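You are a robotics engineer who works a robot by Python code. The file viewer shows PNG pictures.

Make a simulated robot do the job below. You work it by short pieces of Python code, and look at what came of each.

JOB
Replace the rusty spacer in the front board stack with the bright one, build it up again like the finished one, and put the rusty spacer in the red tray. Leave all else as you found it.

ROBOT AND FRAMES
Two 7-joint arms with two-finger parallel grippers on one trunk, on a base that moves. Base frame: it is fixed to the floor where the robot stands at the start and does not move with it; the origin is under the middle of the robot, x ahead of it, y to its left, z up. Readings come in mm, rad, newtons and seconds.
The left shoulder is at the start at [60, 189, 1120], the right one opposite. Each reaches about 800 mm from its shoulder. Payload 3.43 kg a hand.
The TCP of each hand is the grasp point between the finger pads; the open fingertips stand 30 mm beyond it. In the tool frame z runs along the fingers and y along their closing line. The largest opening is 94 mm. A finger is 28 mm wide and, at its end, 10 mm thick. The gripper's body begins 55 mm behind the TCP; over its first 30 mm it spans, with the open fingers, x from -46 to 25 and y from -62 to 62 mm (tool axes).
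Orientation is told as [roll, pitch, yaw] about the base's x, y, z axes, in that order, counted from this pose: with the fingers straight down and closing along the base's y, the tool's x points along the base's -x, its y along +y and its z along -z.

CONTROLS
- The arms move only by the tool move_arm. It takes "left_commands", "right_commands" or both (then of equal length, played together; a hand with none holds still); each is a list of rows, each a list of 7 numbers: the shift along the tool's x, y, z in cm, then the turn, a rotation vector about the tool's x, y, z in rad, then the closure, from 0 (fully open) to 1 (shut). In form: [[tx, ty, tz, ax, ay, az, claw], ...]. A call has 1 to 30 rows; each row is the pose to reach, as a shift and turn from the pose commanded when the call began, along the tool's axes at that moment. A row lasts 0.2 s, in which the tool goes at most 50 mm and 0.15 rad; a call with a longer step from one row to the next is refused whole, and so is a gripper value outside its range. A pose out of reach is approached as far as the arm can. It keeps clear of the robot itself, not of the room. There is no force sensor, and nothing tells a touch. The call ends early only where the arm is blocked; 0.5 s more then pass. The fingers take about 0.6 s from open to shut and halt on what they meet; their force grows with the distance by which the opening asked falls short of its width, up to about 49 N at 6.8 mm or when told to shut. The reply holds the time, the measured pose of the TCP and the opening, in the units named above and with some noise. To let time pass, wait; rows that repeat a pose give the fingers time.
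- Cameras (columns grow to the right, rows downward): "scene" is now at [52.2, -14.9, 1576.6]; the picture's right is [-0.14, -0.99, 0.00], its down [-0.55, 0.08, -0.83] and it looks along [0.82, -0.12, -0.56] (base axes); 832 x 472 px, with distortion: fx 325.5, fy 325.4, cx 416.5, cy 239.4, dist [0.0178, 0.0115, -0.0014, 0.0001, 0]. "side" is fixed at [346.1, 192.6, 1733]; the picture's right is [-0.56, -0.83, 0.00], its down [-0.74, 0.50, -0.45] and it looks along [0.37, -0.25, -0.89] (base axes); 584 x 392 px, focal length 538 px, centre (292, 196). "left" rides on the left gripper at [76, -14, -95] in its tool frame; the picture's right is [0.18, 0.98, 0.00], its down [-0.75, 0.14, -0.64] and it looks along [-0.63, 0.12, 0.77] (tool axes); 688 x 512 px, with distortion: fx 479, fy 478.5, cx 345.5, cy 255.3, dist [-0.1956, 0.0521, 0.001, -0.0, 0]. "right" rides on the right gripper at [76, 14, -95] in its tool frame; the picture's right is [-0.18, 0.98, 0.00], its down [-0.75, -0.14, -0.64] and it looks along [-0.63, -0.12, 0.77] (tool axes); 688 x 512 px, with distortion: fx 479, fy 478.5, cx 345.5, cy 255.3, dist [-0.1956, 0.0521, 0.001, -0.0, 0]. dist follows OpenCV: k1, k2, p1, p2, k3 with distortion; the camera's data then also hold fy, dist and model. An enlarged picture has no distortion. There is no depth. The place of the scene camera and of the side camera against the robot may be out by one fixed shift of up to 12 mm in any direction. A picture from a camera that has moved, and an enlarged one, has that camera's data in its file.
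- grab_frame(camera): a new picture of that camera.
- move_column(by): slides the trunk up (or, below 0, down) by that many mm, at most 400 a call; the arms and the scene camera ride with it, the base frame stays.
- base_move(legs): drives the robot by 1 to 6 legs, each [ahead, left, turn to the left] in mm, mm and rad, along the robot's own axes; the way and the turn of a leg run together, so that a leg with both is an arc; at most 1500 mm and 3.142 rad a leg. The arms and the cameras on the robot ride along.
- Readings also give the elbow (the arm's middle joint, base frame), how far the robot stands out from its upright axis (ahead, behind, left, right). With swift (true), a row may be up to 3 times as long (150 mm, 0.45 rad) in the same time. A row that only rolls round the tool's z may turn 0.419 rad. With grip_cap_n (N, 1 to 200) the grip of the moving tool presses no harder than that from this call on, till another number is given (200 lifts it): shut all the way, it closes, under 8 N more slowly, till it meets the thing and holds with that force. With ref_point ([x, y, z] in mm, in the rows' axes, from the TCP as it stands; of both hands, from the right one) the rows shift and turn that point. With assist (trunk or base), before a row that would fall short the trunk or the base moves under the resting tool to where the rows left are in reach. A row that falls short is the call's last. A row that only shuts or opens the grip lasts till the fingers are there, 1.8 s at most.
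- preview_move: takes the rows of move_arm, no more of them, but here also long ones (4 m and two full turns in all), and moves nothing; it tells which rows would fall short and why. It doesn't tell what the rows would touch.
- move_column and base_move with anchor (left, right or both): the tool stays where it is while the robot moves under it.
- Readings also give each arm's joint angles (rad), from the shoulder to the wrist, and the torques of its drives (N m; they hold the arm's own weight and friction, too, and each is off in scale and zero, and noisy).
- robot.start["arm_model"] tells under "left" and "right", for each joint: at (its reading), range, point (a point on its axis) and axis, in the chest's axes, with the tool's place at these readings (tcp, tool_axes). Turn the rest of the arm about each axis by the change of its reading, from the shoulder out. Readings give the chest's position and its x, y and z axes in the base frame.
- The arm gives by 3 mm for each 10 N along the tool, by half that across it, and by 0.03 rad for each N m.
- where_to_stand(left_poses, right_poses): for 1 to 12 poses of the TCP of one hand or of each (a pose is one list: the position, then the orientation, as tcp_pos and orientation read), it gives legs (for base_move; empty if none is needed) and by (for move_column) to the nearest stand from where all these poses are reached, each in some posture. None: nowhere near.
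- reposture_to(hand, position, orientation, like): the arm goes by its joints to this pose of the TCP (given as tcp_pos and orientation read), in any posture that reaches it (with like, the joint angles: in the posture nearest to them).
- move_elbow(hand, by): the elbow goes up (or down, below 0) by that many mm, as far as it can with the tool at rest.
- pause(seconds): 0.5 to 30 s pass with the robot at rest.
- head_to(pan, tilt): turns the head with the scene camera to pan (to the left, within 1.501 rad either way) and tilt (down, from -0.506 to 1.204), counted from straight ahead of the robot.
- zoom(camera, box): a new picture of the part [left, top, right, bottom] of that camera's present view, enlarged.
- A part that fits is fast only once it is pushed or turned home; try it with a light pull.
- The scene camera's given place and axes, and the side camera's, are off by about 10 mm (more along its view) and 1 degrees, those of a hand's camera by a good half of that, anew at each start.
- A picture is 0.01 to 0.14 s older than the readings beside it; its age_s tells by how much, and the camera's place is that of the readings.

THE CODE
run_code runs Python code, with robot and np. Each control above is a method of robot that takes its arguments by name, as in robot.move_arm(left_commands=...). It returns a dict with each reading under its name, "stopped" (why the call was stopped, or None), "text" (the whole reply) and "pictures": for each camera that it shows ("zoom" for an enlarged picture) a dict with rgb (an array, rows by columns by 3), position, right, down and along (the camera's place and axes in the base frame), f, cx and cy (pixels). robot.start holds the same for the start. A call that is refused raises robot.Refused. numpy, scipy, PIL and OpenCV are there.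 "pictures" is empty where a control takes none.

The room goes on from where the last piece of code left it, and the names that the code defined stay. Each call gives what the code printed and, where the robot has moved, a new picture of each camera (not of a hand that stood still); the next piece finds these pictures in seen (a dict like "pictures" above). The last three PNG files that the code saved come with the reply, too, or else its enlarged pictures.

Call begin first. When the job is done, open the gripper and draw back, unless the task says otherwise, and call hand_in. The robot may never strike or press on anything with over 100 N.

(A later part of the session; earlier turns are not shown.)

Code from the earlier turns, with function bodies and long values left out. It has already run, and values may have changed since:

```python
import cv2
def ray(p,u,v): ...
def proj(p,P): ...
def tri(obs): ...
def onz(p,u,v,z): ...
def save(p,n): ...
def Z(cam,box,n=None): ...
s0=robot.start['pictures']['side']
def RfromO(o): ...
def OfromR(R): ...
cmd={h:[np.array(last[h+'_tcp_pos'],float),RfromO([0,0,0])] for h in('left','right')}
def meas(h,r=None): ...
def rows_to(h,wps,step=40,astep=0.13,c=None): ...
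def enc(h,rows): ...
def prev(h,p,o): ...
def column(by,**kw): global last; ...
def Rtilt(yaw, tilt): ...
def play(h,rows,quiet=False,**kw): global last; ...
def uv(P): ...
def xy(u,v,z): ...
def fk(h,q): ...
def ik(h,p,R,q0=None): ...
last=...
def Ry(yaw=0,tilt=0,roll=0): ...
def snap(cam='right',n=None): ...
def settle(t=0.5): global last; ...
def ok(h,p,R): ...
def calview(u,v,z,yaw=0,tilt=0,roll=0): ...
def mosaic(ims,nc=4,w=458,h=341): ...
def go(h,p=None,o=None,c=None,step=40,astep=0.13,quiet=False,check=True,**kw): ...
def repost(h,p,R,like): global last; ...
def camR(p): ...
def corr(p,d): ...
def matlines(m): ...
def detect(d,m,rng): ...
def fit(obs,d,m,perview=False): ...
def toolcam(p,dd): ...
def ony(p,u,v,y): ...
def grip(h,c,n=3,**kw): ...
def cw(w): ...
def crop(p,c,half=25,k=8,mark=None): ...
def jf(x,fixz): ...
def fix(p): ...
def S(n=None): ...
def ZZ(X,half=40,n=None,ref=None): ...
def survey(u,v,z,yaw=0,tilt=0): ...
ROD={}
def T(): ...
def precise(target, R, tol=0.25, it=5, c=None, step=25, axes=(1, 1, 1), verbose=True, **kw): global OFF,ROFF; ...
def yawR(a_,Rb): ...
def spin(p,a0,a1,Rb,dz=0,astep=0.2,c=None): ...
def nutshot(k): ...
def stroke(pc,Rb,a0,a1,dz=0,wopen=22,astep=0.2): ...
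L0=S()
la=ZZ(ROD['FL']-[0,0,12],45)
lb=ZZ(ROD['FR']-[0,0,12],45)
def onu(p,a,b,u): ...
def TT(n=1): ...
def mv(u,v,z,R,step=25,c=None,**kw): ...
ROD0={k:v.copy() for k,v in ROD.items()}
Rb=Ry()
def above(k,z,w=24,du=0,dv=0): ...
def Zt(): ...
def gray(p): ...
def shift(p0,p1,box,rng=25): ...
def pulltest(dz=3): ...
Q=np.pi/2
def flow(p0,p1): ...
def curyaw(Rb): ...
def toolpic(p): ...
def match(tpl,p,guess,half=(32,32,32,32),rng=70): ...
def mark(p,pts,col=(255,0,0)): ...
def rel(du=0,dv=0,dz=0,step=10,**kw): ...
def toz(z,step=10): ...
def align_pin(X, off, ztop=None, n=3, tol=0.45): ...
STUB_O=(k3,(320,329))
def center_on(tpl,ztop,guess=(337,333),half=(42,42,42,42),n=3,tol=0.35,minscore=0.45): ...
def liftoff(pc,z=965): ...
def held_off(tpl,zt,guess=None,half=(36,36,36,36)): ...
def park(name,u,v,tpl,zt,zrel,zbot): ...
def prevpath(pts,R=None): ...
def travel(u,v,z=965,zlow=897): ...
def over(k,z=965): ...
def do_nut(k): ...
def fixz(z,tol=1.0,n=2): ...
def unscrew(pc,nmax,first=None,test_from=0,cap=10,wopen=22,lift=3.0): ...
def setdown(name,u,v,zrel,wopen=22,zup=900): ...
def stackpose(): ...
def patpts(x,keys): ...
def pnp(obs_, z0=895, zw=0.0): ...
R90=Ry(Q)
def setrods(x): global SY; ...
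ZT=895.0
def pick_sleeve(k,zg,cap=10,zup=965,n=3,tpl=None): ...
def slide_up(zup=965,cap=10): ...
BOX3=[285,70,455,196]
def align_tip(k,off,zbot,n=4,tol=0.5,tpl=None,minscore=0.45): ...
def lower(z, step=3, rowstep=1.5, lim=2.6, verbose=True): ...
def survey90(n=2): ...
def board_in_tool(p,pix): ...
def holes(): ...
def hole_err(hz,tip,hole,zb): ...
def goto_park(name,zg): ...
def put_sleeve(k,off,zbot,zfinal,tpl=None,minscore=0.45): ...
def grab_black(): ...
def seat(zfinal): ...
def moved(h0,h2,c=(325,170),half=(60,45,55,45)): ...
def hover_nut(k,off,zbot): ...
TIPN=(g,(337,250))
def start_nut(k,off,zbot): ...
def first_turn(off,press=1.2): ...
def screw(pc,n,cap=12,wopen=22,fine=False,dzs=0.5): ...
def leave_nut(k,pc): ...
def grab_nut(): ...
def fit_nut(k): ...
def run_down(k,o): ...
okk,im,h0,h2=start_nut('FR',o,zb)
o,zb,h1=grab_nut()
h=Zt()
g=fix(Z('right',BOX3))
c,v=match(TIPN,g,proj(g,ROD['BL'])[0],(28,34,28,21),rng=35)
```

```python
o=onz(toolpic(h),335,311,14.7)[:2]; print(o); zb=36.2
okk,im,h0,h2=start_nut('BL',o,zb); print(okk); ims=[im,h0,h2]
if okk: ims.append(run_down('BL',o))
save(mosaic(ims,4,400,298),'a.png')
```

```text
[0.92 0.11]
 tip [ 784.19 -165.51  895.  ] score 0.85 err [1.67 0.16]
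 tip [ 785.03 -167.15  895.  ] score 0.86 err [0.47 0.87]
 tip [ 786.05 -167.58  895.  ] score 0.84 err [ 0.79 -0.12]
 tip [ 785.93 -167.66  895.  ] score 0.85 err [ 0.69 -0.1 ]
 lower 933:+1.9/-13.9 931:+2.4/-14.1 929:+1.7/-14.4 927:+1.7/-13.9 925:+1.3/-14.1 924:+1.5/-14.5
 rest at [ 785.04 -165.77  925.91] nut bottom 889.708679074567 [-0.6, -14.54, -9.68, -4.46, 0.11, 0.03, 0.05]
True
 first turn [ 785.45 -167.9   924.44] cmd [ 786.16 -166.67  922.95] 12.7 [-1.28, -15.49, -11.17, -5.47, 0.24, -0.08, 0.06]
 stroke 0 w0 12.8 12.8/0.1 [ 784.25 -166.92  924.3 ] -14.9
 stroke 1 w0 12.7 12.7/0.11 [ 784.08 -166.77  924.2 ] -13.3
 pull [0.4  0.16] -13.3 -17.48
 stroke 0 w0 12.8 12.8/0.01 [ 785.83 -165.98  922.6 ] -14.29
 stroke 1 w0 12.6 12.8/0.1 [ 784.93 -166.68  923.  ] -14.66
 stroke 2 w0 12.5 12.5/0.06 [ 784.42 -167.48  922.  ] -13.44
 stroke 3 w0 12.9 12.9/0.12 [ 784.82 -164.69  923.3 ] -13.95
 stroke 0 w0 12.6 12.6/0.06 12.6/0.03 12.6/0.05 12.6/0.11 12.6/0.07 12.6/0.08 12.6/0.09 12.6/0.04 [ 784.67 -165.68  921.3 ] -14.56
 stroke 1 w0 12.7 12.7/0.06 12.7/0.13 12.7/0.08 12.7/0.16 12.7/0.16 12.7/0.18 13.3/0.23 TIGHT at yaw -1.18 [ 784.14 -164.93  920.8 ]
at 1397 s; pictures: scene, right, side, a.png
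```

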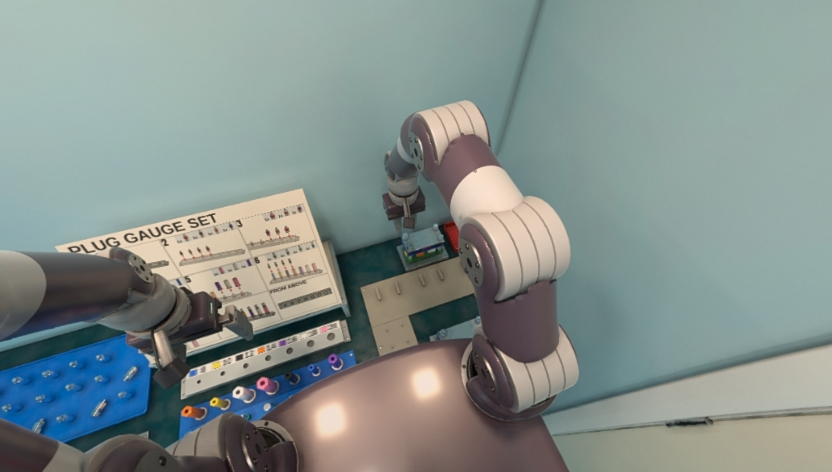

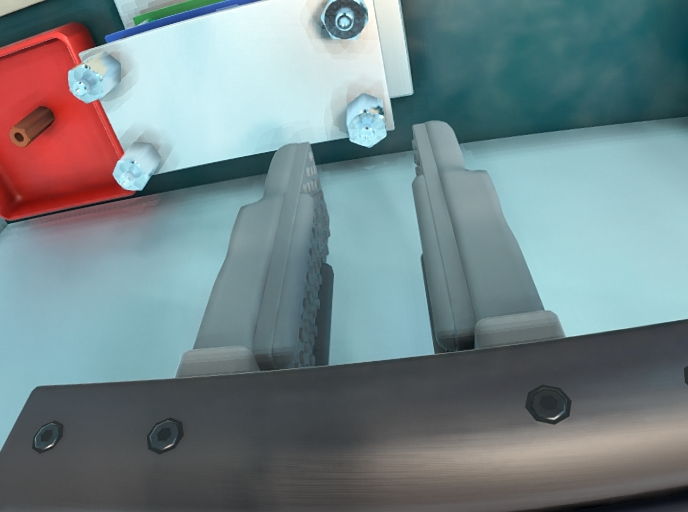

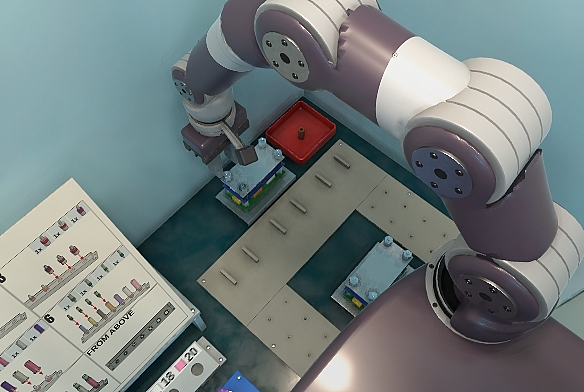

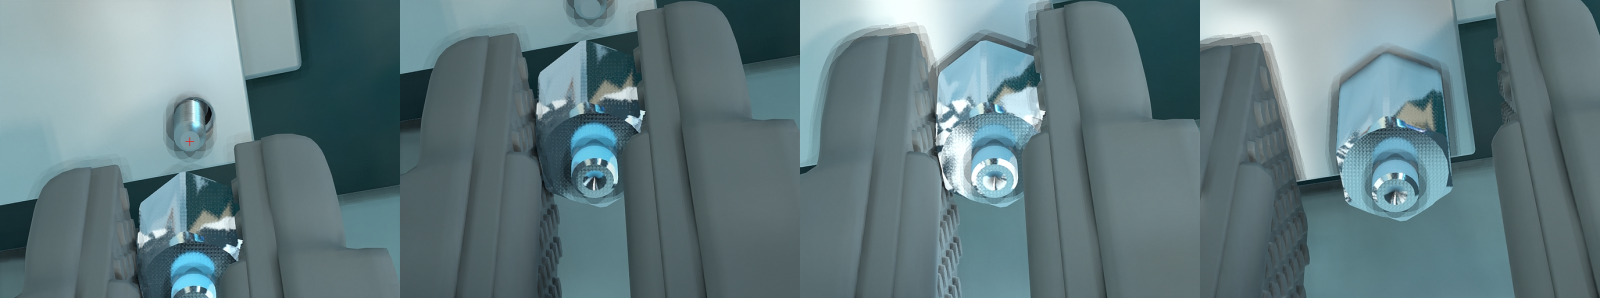

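```python
def snug(k,cap=20):
    over(k); grip('right',cw(23),n=2); above(k,950,w=23); above(k,921.5,w=23); fixz(921.5,tol=0.7)
    X,im=center_on(STUB_O,907,n=3,tol=0.7,minscore=0.35); pc=cmd['right'][0].copy()
    spin(pc,0,1.0,Rb,astep=0.4); r=grip('right',1,n=1,grip_cap_n=cap); log=[r['right_gripper_width']]; a=1.0; flat=log[0]<13.1
    while a>-1.3:
        r=spin(pc,a,a-0.15,Rb,astep=0.15); a-=0.15; w=r['right_gripper_width']; log.append(w)
        if w<13.1: flat=True
        if flat and w>min(log)+0.8: break
    print(k,log,r['right_joint torques'][6]); grip('right',cw(23),n=2); spin(pc,a,0,Rb,astep=0.4); z=Zt(); toz(962,step=12); return z
ims=[snug(k) for k in ('BR','FL','FR','BL')]
save(mosaic(ims,4,344,256),'a.png')
```

```text
at [ 785.91 -259.69  951.99] err [-0.64 -1.14  1.99] rot [-4.11 -2.41  5.35] w 23.8
at [ 785.98 -260.07  922.7 ] err [-0.57 -1.52  1.2 ] rot [-4.23 -3.91  5.48] w 23.8
 top [ 785.08 -259.32  907.  ] px [354. 326.] score 0.85 err [0.02 1.23]
 top [ 785.91 -257.89  907.  ] px [336. 324.] score 0.85 err [-0.17  0.05]
BR [13.9, 14.2, 14.2, 14.2, 13.5, 12.4, 12.4, 12.4, 12.4, 12.4, 12.4, 12.4, 12.4, 13.0, 13.8] 0.14
at [ 745.82 -166.88  950.16] err [-1.03  0.39  0.16] rot [-1.64  1.25  3.32] w 22.4
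at [ 745.92 -167.27  922.03] err [-0.93 -0.    0.53] rot [0.17 3.34 3.38] w 22.4
 top [ 747.47 -165.92  907.  ] px [349. 327.] score 0.62 err [0.78 0.8 ]
 top [ 746.74 -166.92  907.  ] px [332. 317.] score 0.65 err [-0.52 -0.16]
FL [14.0, 14.5, 13.9, 13.9, 13.1, 12.6, 12.6, 12.6, 12.6, 12.6, 12.6, 12.6, 12.7, 13.6] 0.27
at [ 748.53 -260.57  950.55] err [-0.03 -1.31  0.55] rot [-3.26  2.65  1.23] w 23.5
at [ 748.31 -259.9   921.67] err [-0.25 -0.65  0.17] rot [-5.33  3.15  2.27] w 23.5
 top [ 749.   -260.29  907.  ] px [346. 314.] score 0.89 err [-0.09  0.73]
 top [ 748.99 -260.22  907.  ] px [342. 315.] score 0.88 err [0.08 0.44]
FR [14.4, 13.4, 12.9, 12.5, 12.5, 12.5, 12.5, 12.5, 13.1, 13.7] 0.18
at [ 784.63 -167.21  950.78] err [-0.21 -0.65  0.78] rot [1.18 0.74 5.  ] w 22.5
at [ 784.58 -166.75  921.23] err [-0.26 -0.19 -0.27] rot [0.59 0.87 5.45] w 22.5
 top [ 785.1  -166.59  907.  ] px [345. 325.] score 0.58 err [-0.02  0.63]
BL [12.8, 12.8, 12.8, 12.8, 12.9, 13.4, 14.1] 0.21
at 1471 s; pictures: scene, right, side, a.png
```

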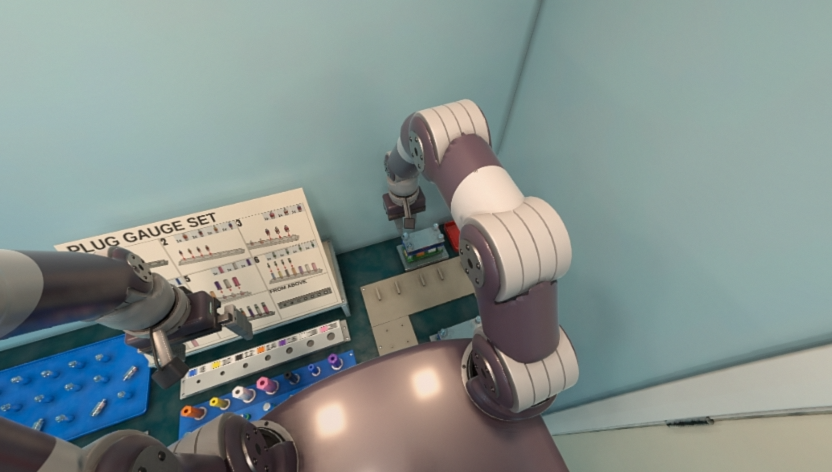

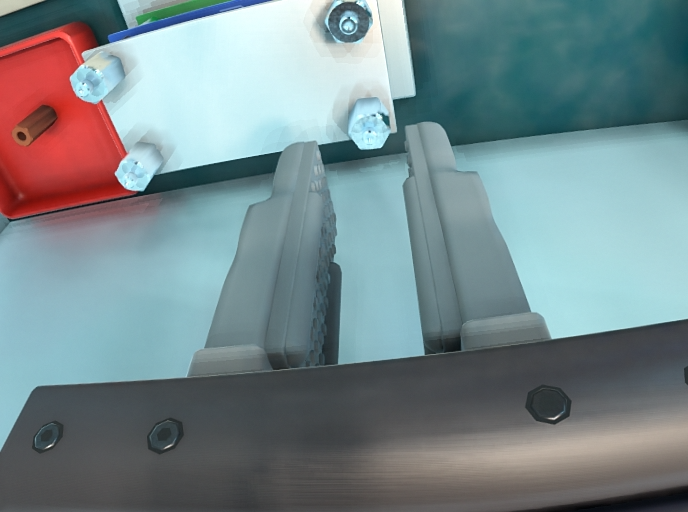

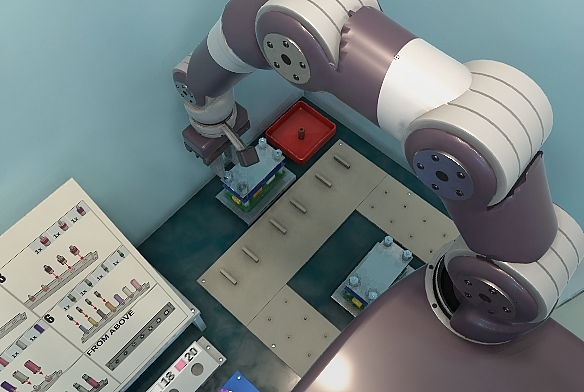

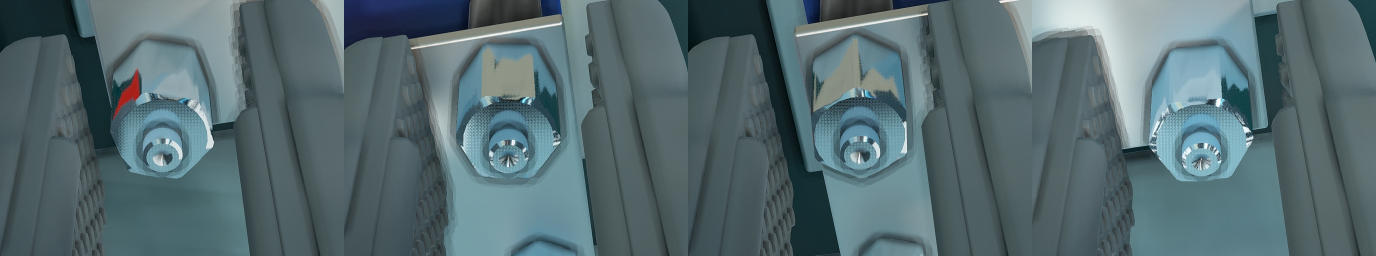

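```python
c,sy=stackpose(); print(c,sy); c0=np.mean([uv(v) for v in ROD0.values()],0); print('was',c0)
go('right',xy(c[0],c[1],965),Ry(Q+sy),quiet=True,c=cw(70)); grip('right',cw(70),n=2,grip_cap_n=40)
mv(c[0]-0.3,c[1],935,Ry(Q+sy),step=15); mv(c[0]-0.3,c[1],906.5,Ry(Q+sy),step=12); fixz(906.5)
r=grip('right',1,n=2,grip_cap_n=40); print('w',r['right_gripper_width'],r['right_joint torques'][1]); z0=cmd['right'][0][2]; a=S()
for dz in (3,3,3):
    rel(dz=dz,step=3); settle(); print(uv(TT()[0]),last['right_joint torques'][1],last['right_gripper_width'])
b=S(); save(mosaic([a,b],2,400,298),'a.png')
```

```text
[ 766.7  -212.91  895.  ] 0.018593370241319383
was [ 787.39 -214.28  907.67]
at [ 765.06 -212.92  935.27] err [-1.34 -0.01  0.27] rot [-1.29  4.23  2.23] w 70.3
at [ 766.29 -213.47  906.5 ] err [-0.11 -0.57 -0.  ] rot [-1.88  3.23  1.2 ] w 70.3
w 54.6 -13.17
[ 766.99 -213.15  905.55] -16.06 54.6
[ 765.82 -214.01  907.65] -20.45 54.6
[ 765.73 -213.14  910.46] -20.49 54.6
at 1481 s; pictures: scene, right, side, a.png
```

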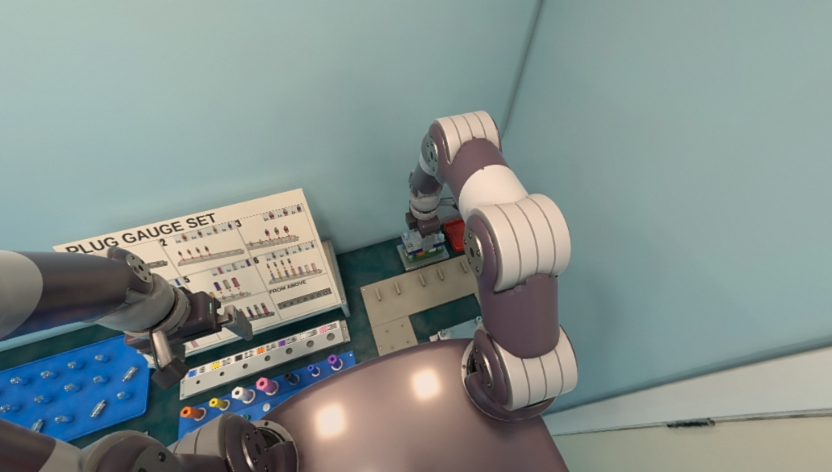

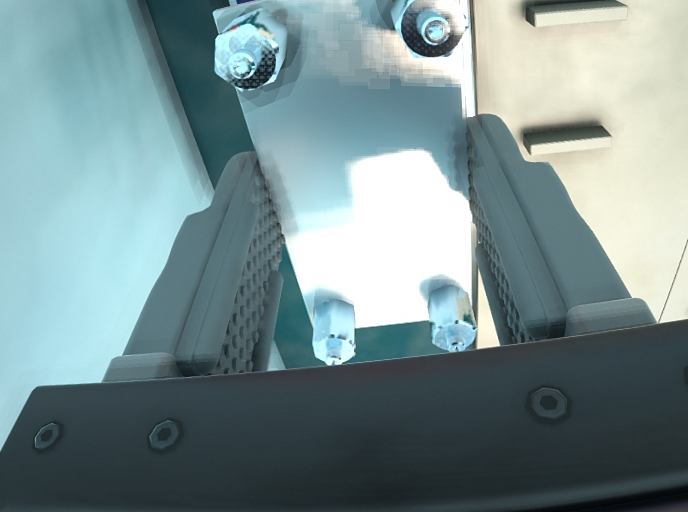

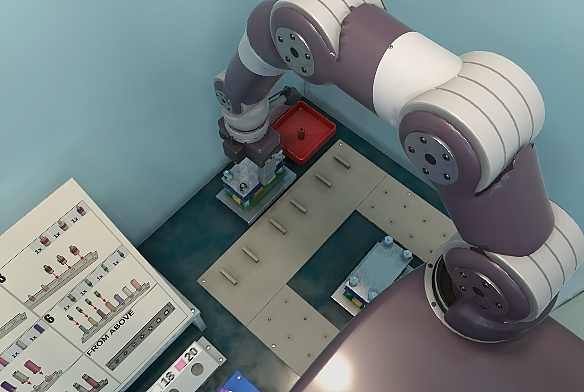

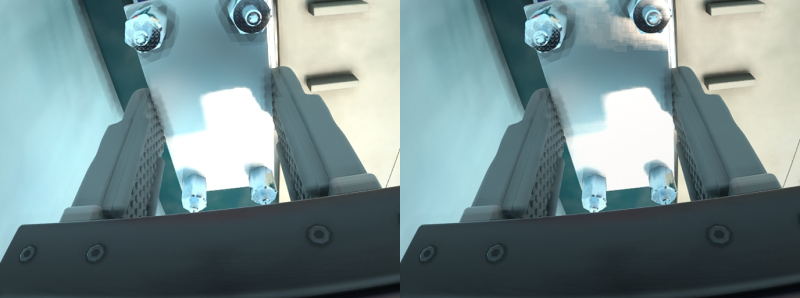

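```python
go('right',cmd['right'][0]+xy(20.3,-1.2,0),R90,step=3,quiet=True,check=False); settle(); print(uv(TT()[0]))
toz(z0-0.5,step=1.5); settle(); print(uv(TT()[0]),last['right_joint torques'][1])
grip('right',cw(70),n=3); toz(962,step=15)
go('right',xy(730,-212,975),Rb,quiet=True,c=0); grip('right',0,n=2); settle(); top=S()
print([ (k,proj(top,v)[0].round()) for k,v in ROD0.items()])
go('right',xy(725,-200,975),Ry(0,0.2),quiet=True)
go('right',xy(715,-200,905),Ry(0,0.62),quiet=True); settle(); L1=S()
zf=ZZ(xy(770,-214,862),135,ref=L1)
save(zf['rgb'][::-1,::-1],'a.png'); save(mosaic([L0['rgb'][::-1,::-1],L1['rgb'][::-1,::-1]],2,688,512),'b.png')
```

```text
[ 786.26 -215.21  915.09]
[ 785.63 -215.53  907.13] -19.84
[('FL', array([491., 196.])), ('FR', array([269., 227.])), ('BL', array([491., 267.])), ('BR', array([291., 292.]))]
at 1495 s; pictures: scene, right, side, a.png, b.png
```

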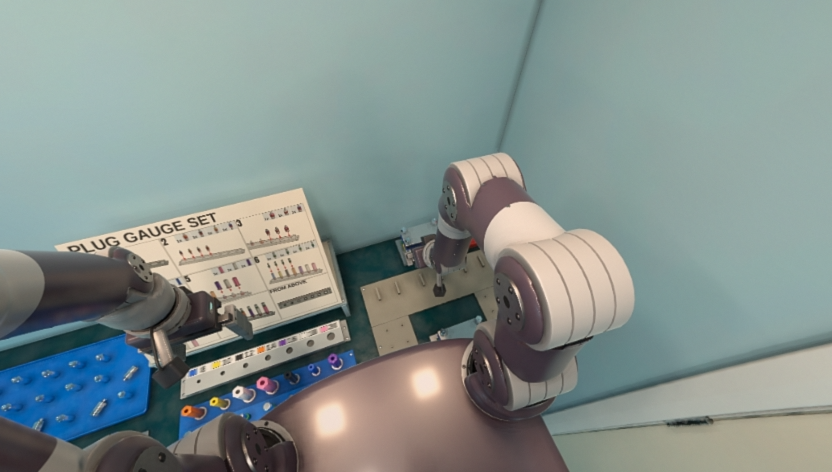

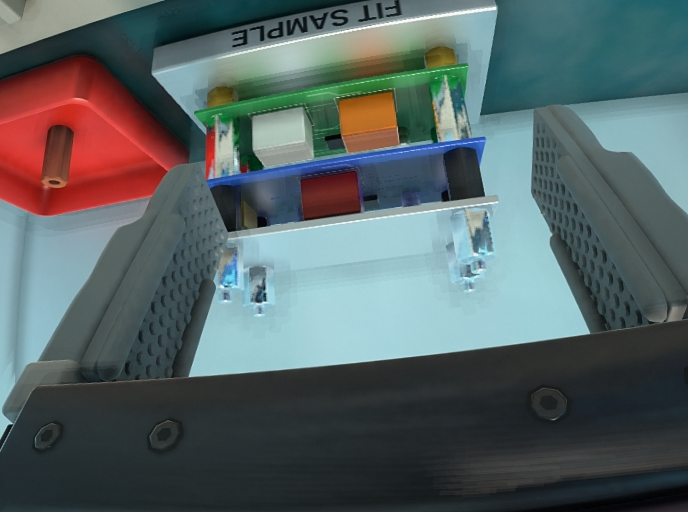

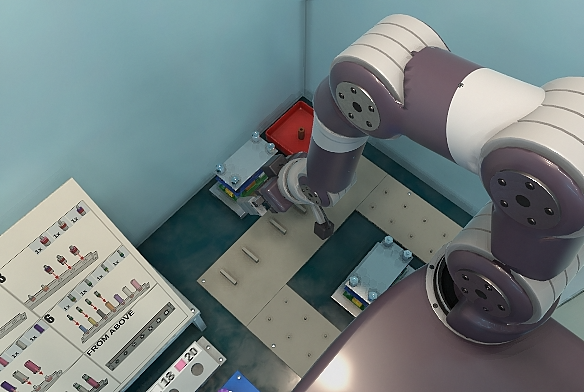

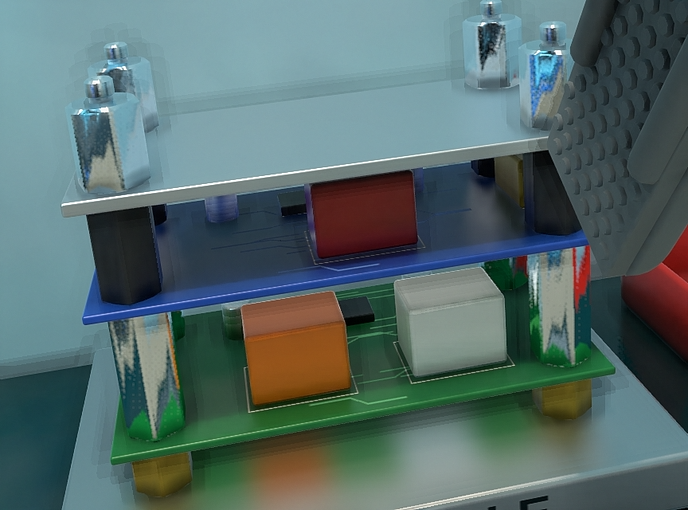

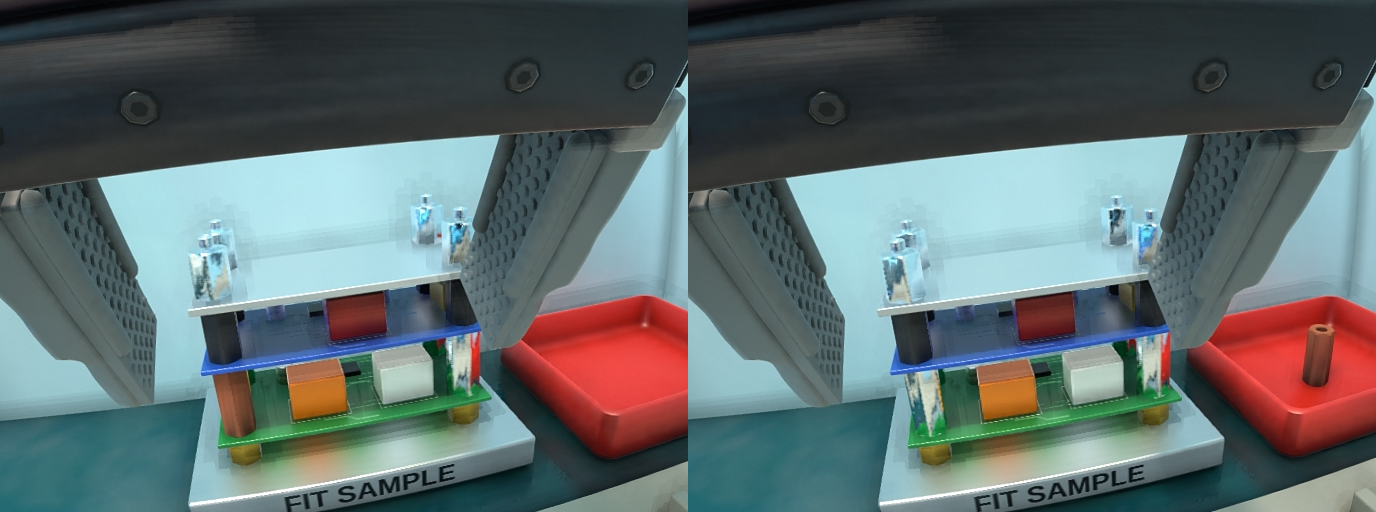

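```python
la2=ZZ(ROD0['FL']-[0,0,12],45); lb2=ZZ(ROD0['FR']-[0,0,12],45)
save(mosaic([la['rgb'][::-1,::-1],lb['rgb'][::-1,::-1],la2['rgb'][::-1,::-1],lb2['rgb'][::-1,::-1]],2,516,384),'a.png')
go('right',xy(715,-200,985),Ry(0,0.15),quiet=True); go('right',xy(690,-190,1000),Rb,quiet=True); go('right',xy(640,-185,1060),Rb,quiet=True,c=0,grip_cap_n=200)
r=robot.base_move(legs=[[-300,0,0]]); last=r; print(r['stopped'],r['robot x, y, heading'],r['right_gripper_width'],r['left_gripper_width'])
r=robot.head_to(pan=-0.2,tilt=0.8); last=r
f=Z('side',[180,80,490,392]); save(f,'b.png')
s1_=snap('side'); d_=cv2.absdiff(s1_['rgb'],s0['rgb']); save(np.hstack([s0['rgb'],s1_['rgb']]),'c.png')
```

```text
None [-11.3, -5.8, 0.254] 93.9 93.8
at 1503 s; pictures: scene, right, left, side, a.png, b.png, c.png
```

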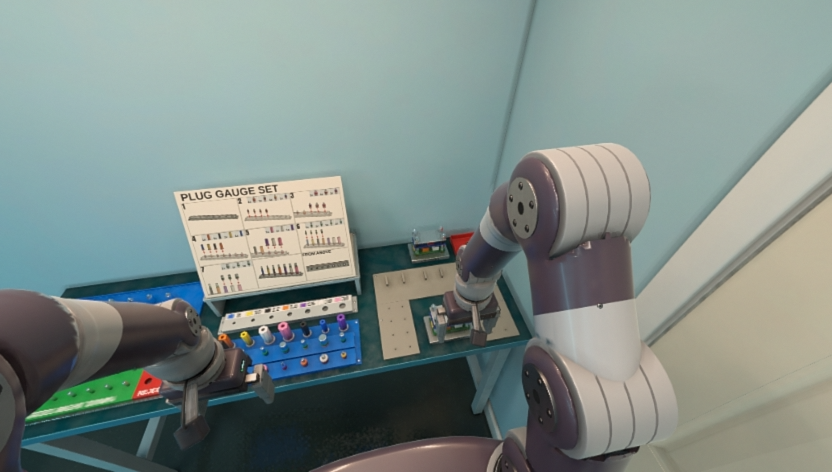

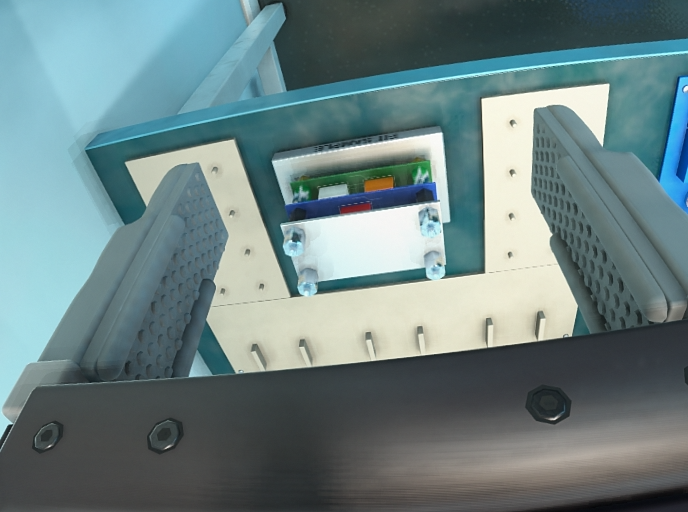

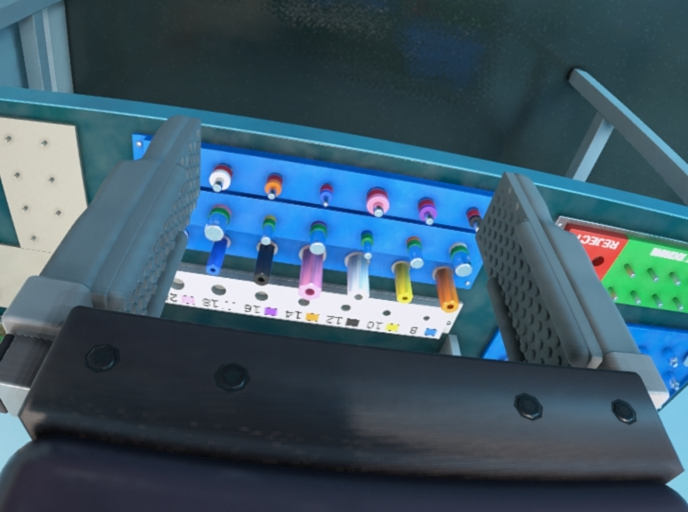

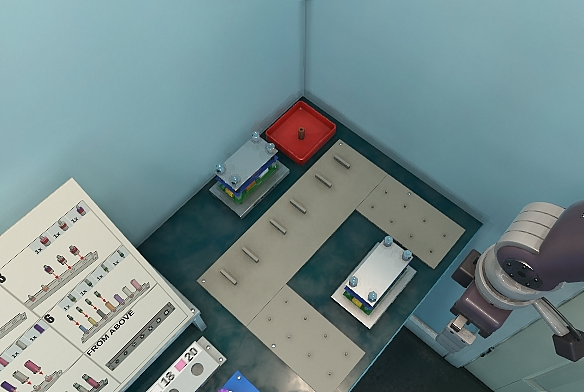

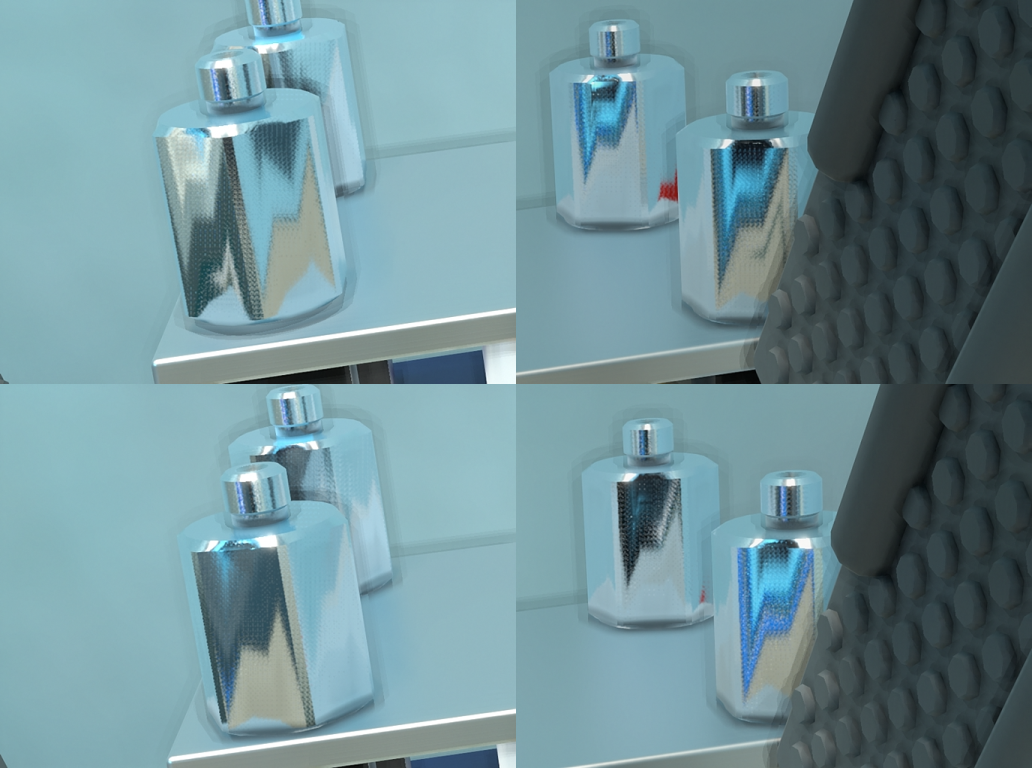

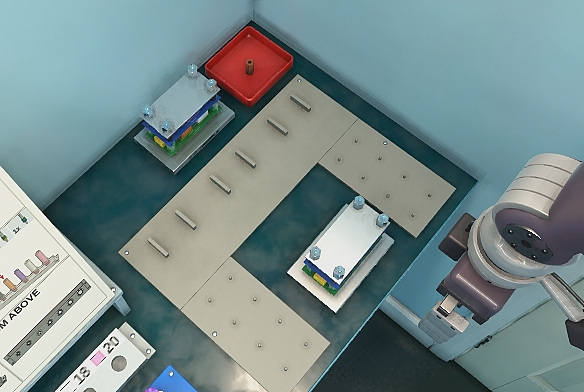

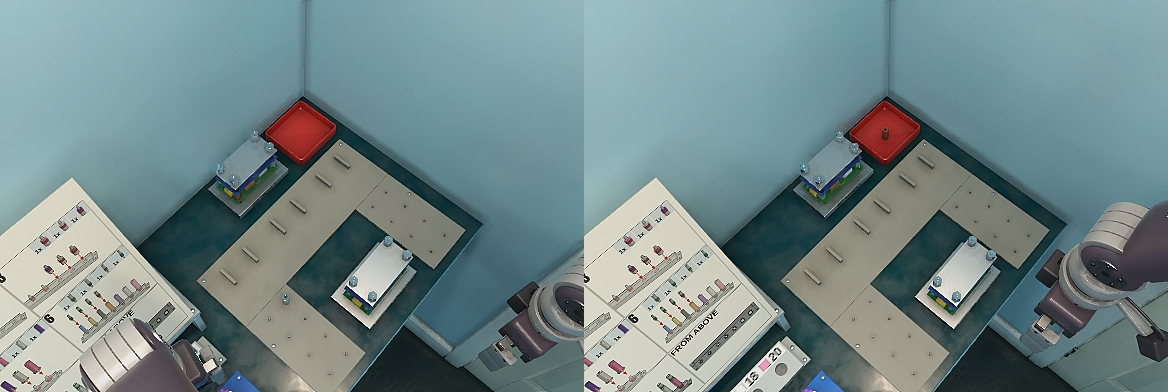

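```python
from PIL import Image
r1=robot.grab_frame(camera="side")
r2=robot.grab_frame(camera="scene")
Image.fromarray(r1["pictures"]["side"]["rgb"]).resize((1168,784),Image.LANCZOS).save("final_side.png")
Image.fromarray(r2["pictures"]["scene"]["rgb"]).save("final_scene.png")
print(r2["text"][:1500])
```

```text
taken
at 1503 s; pictures: final_side.png, final_scene.png
```

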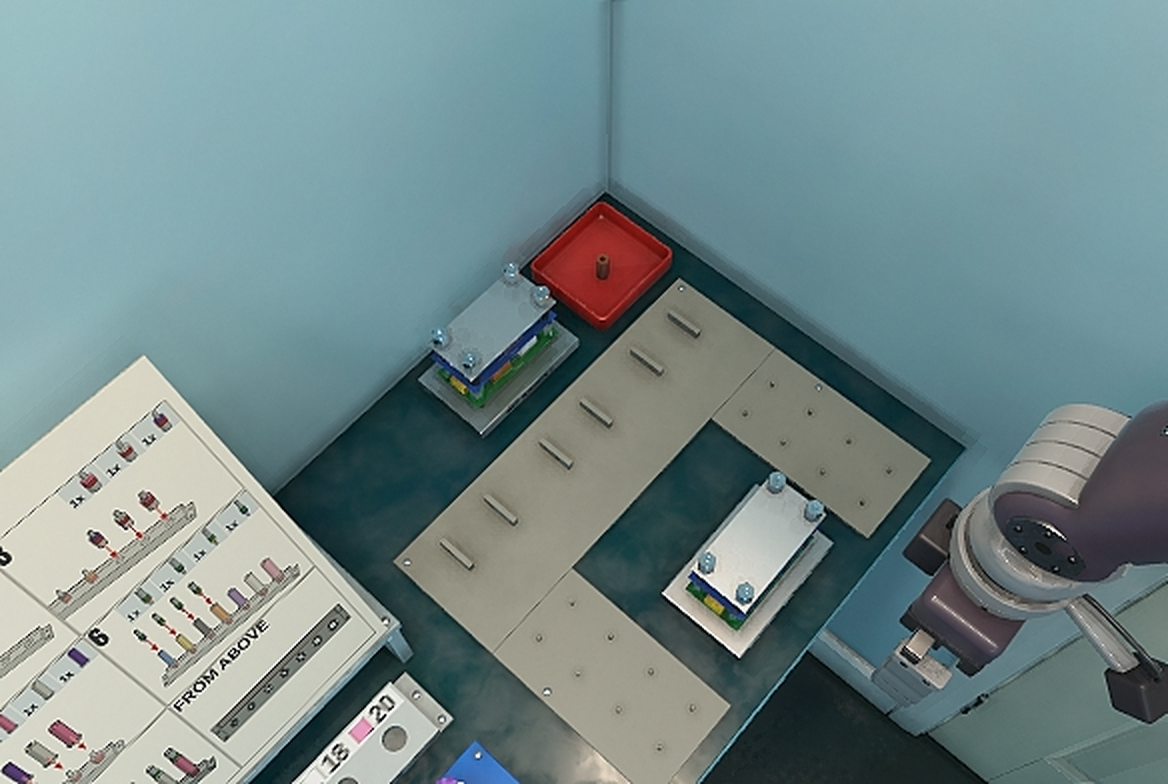

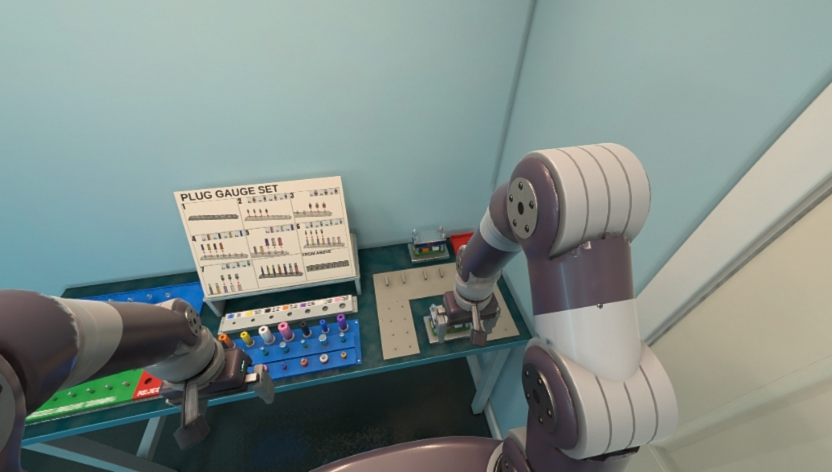

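Request:
hand_in()

```text
Handed in.
```

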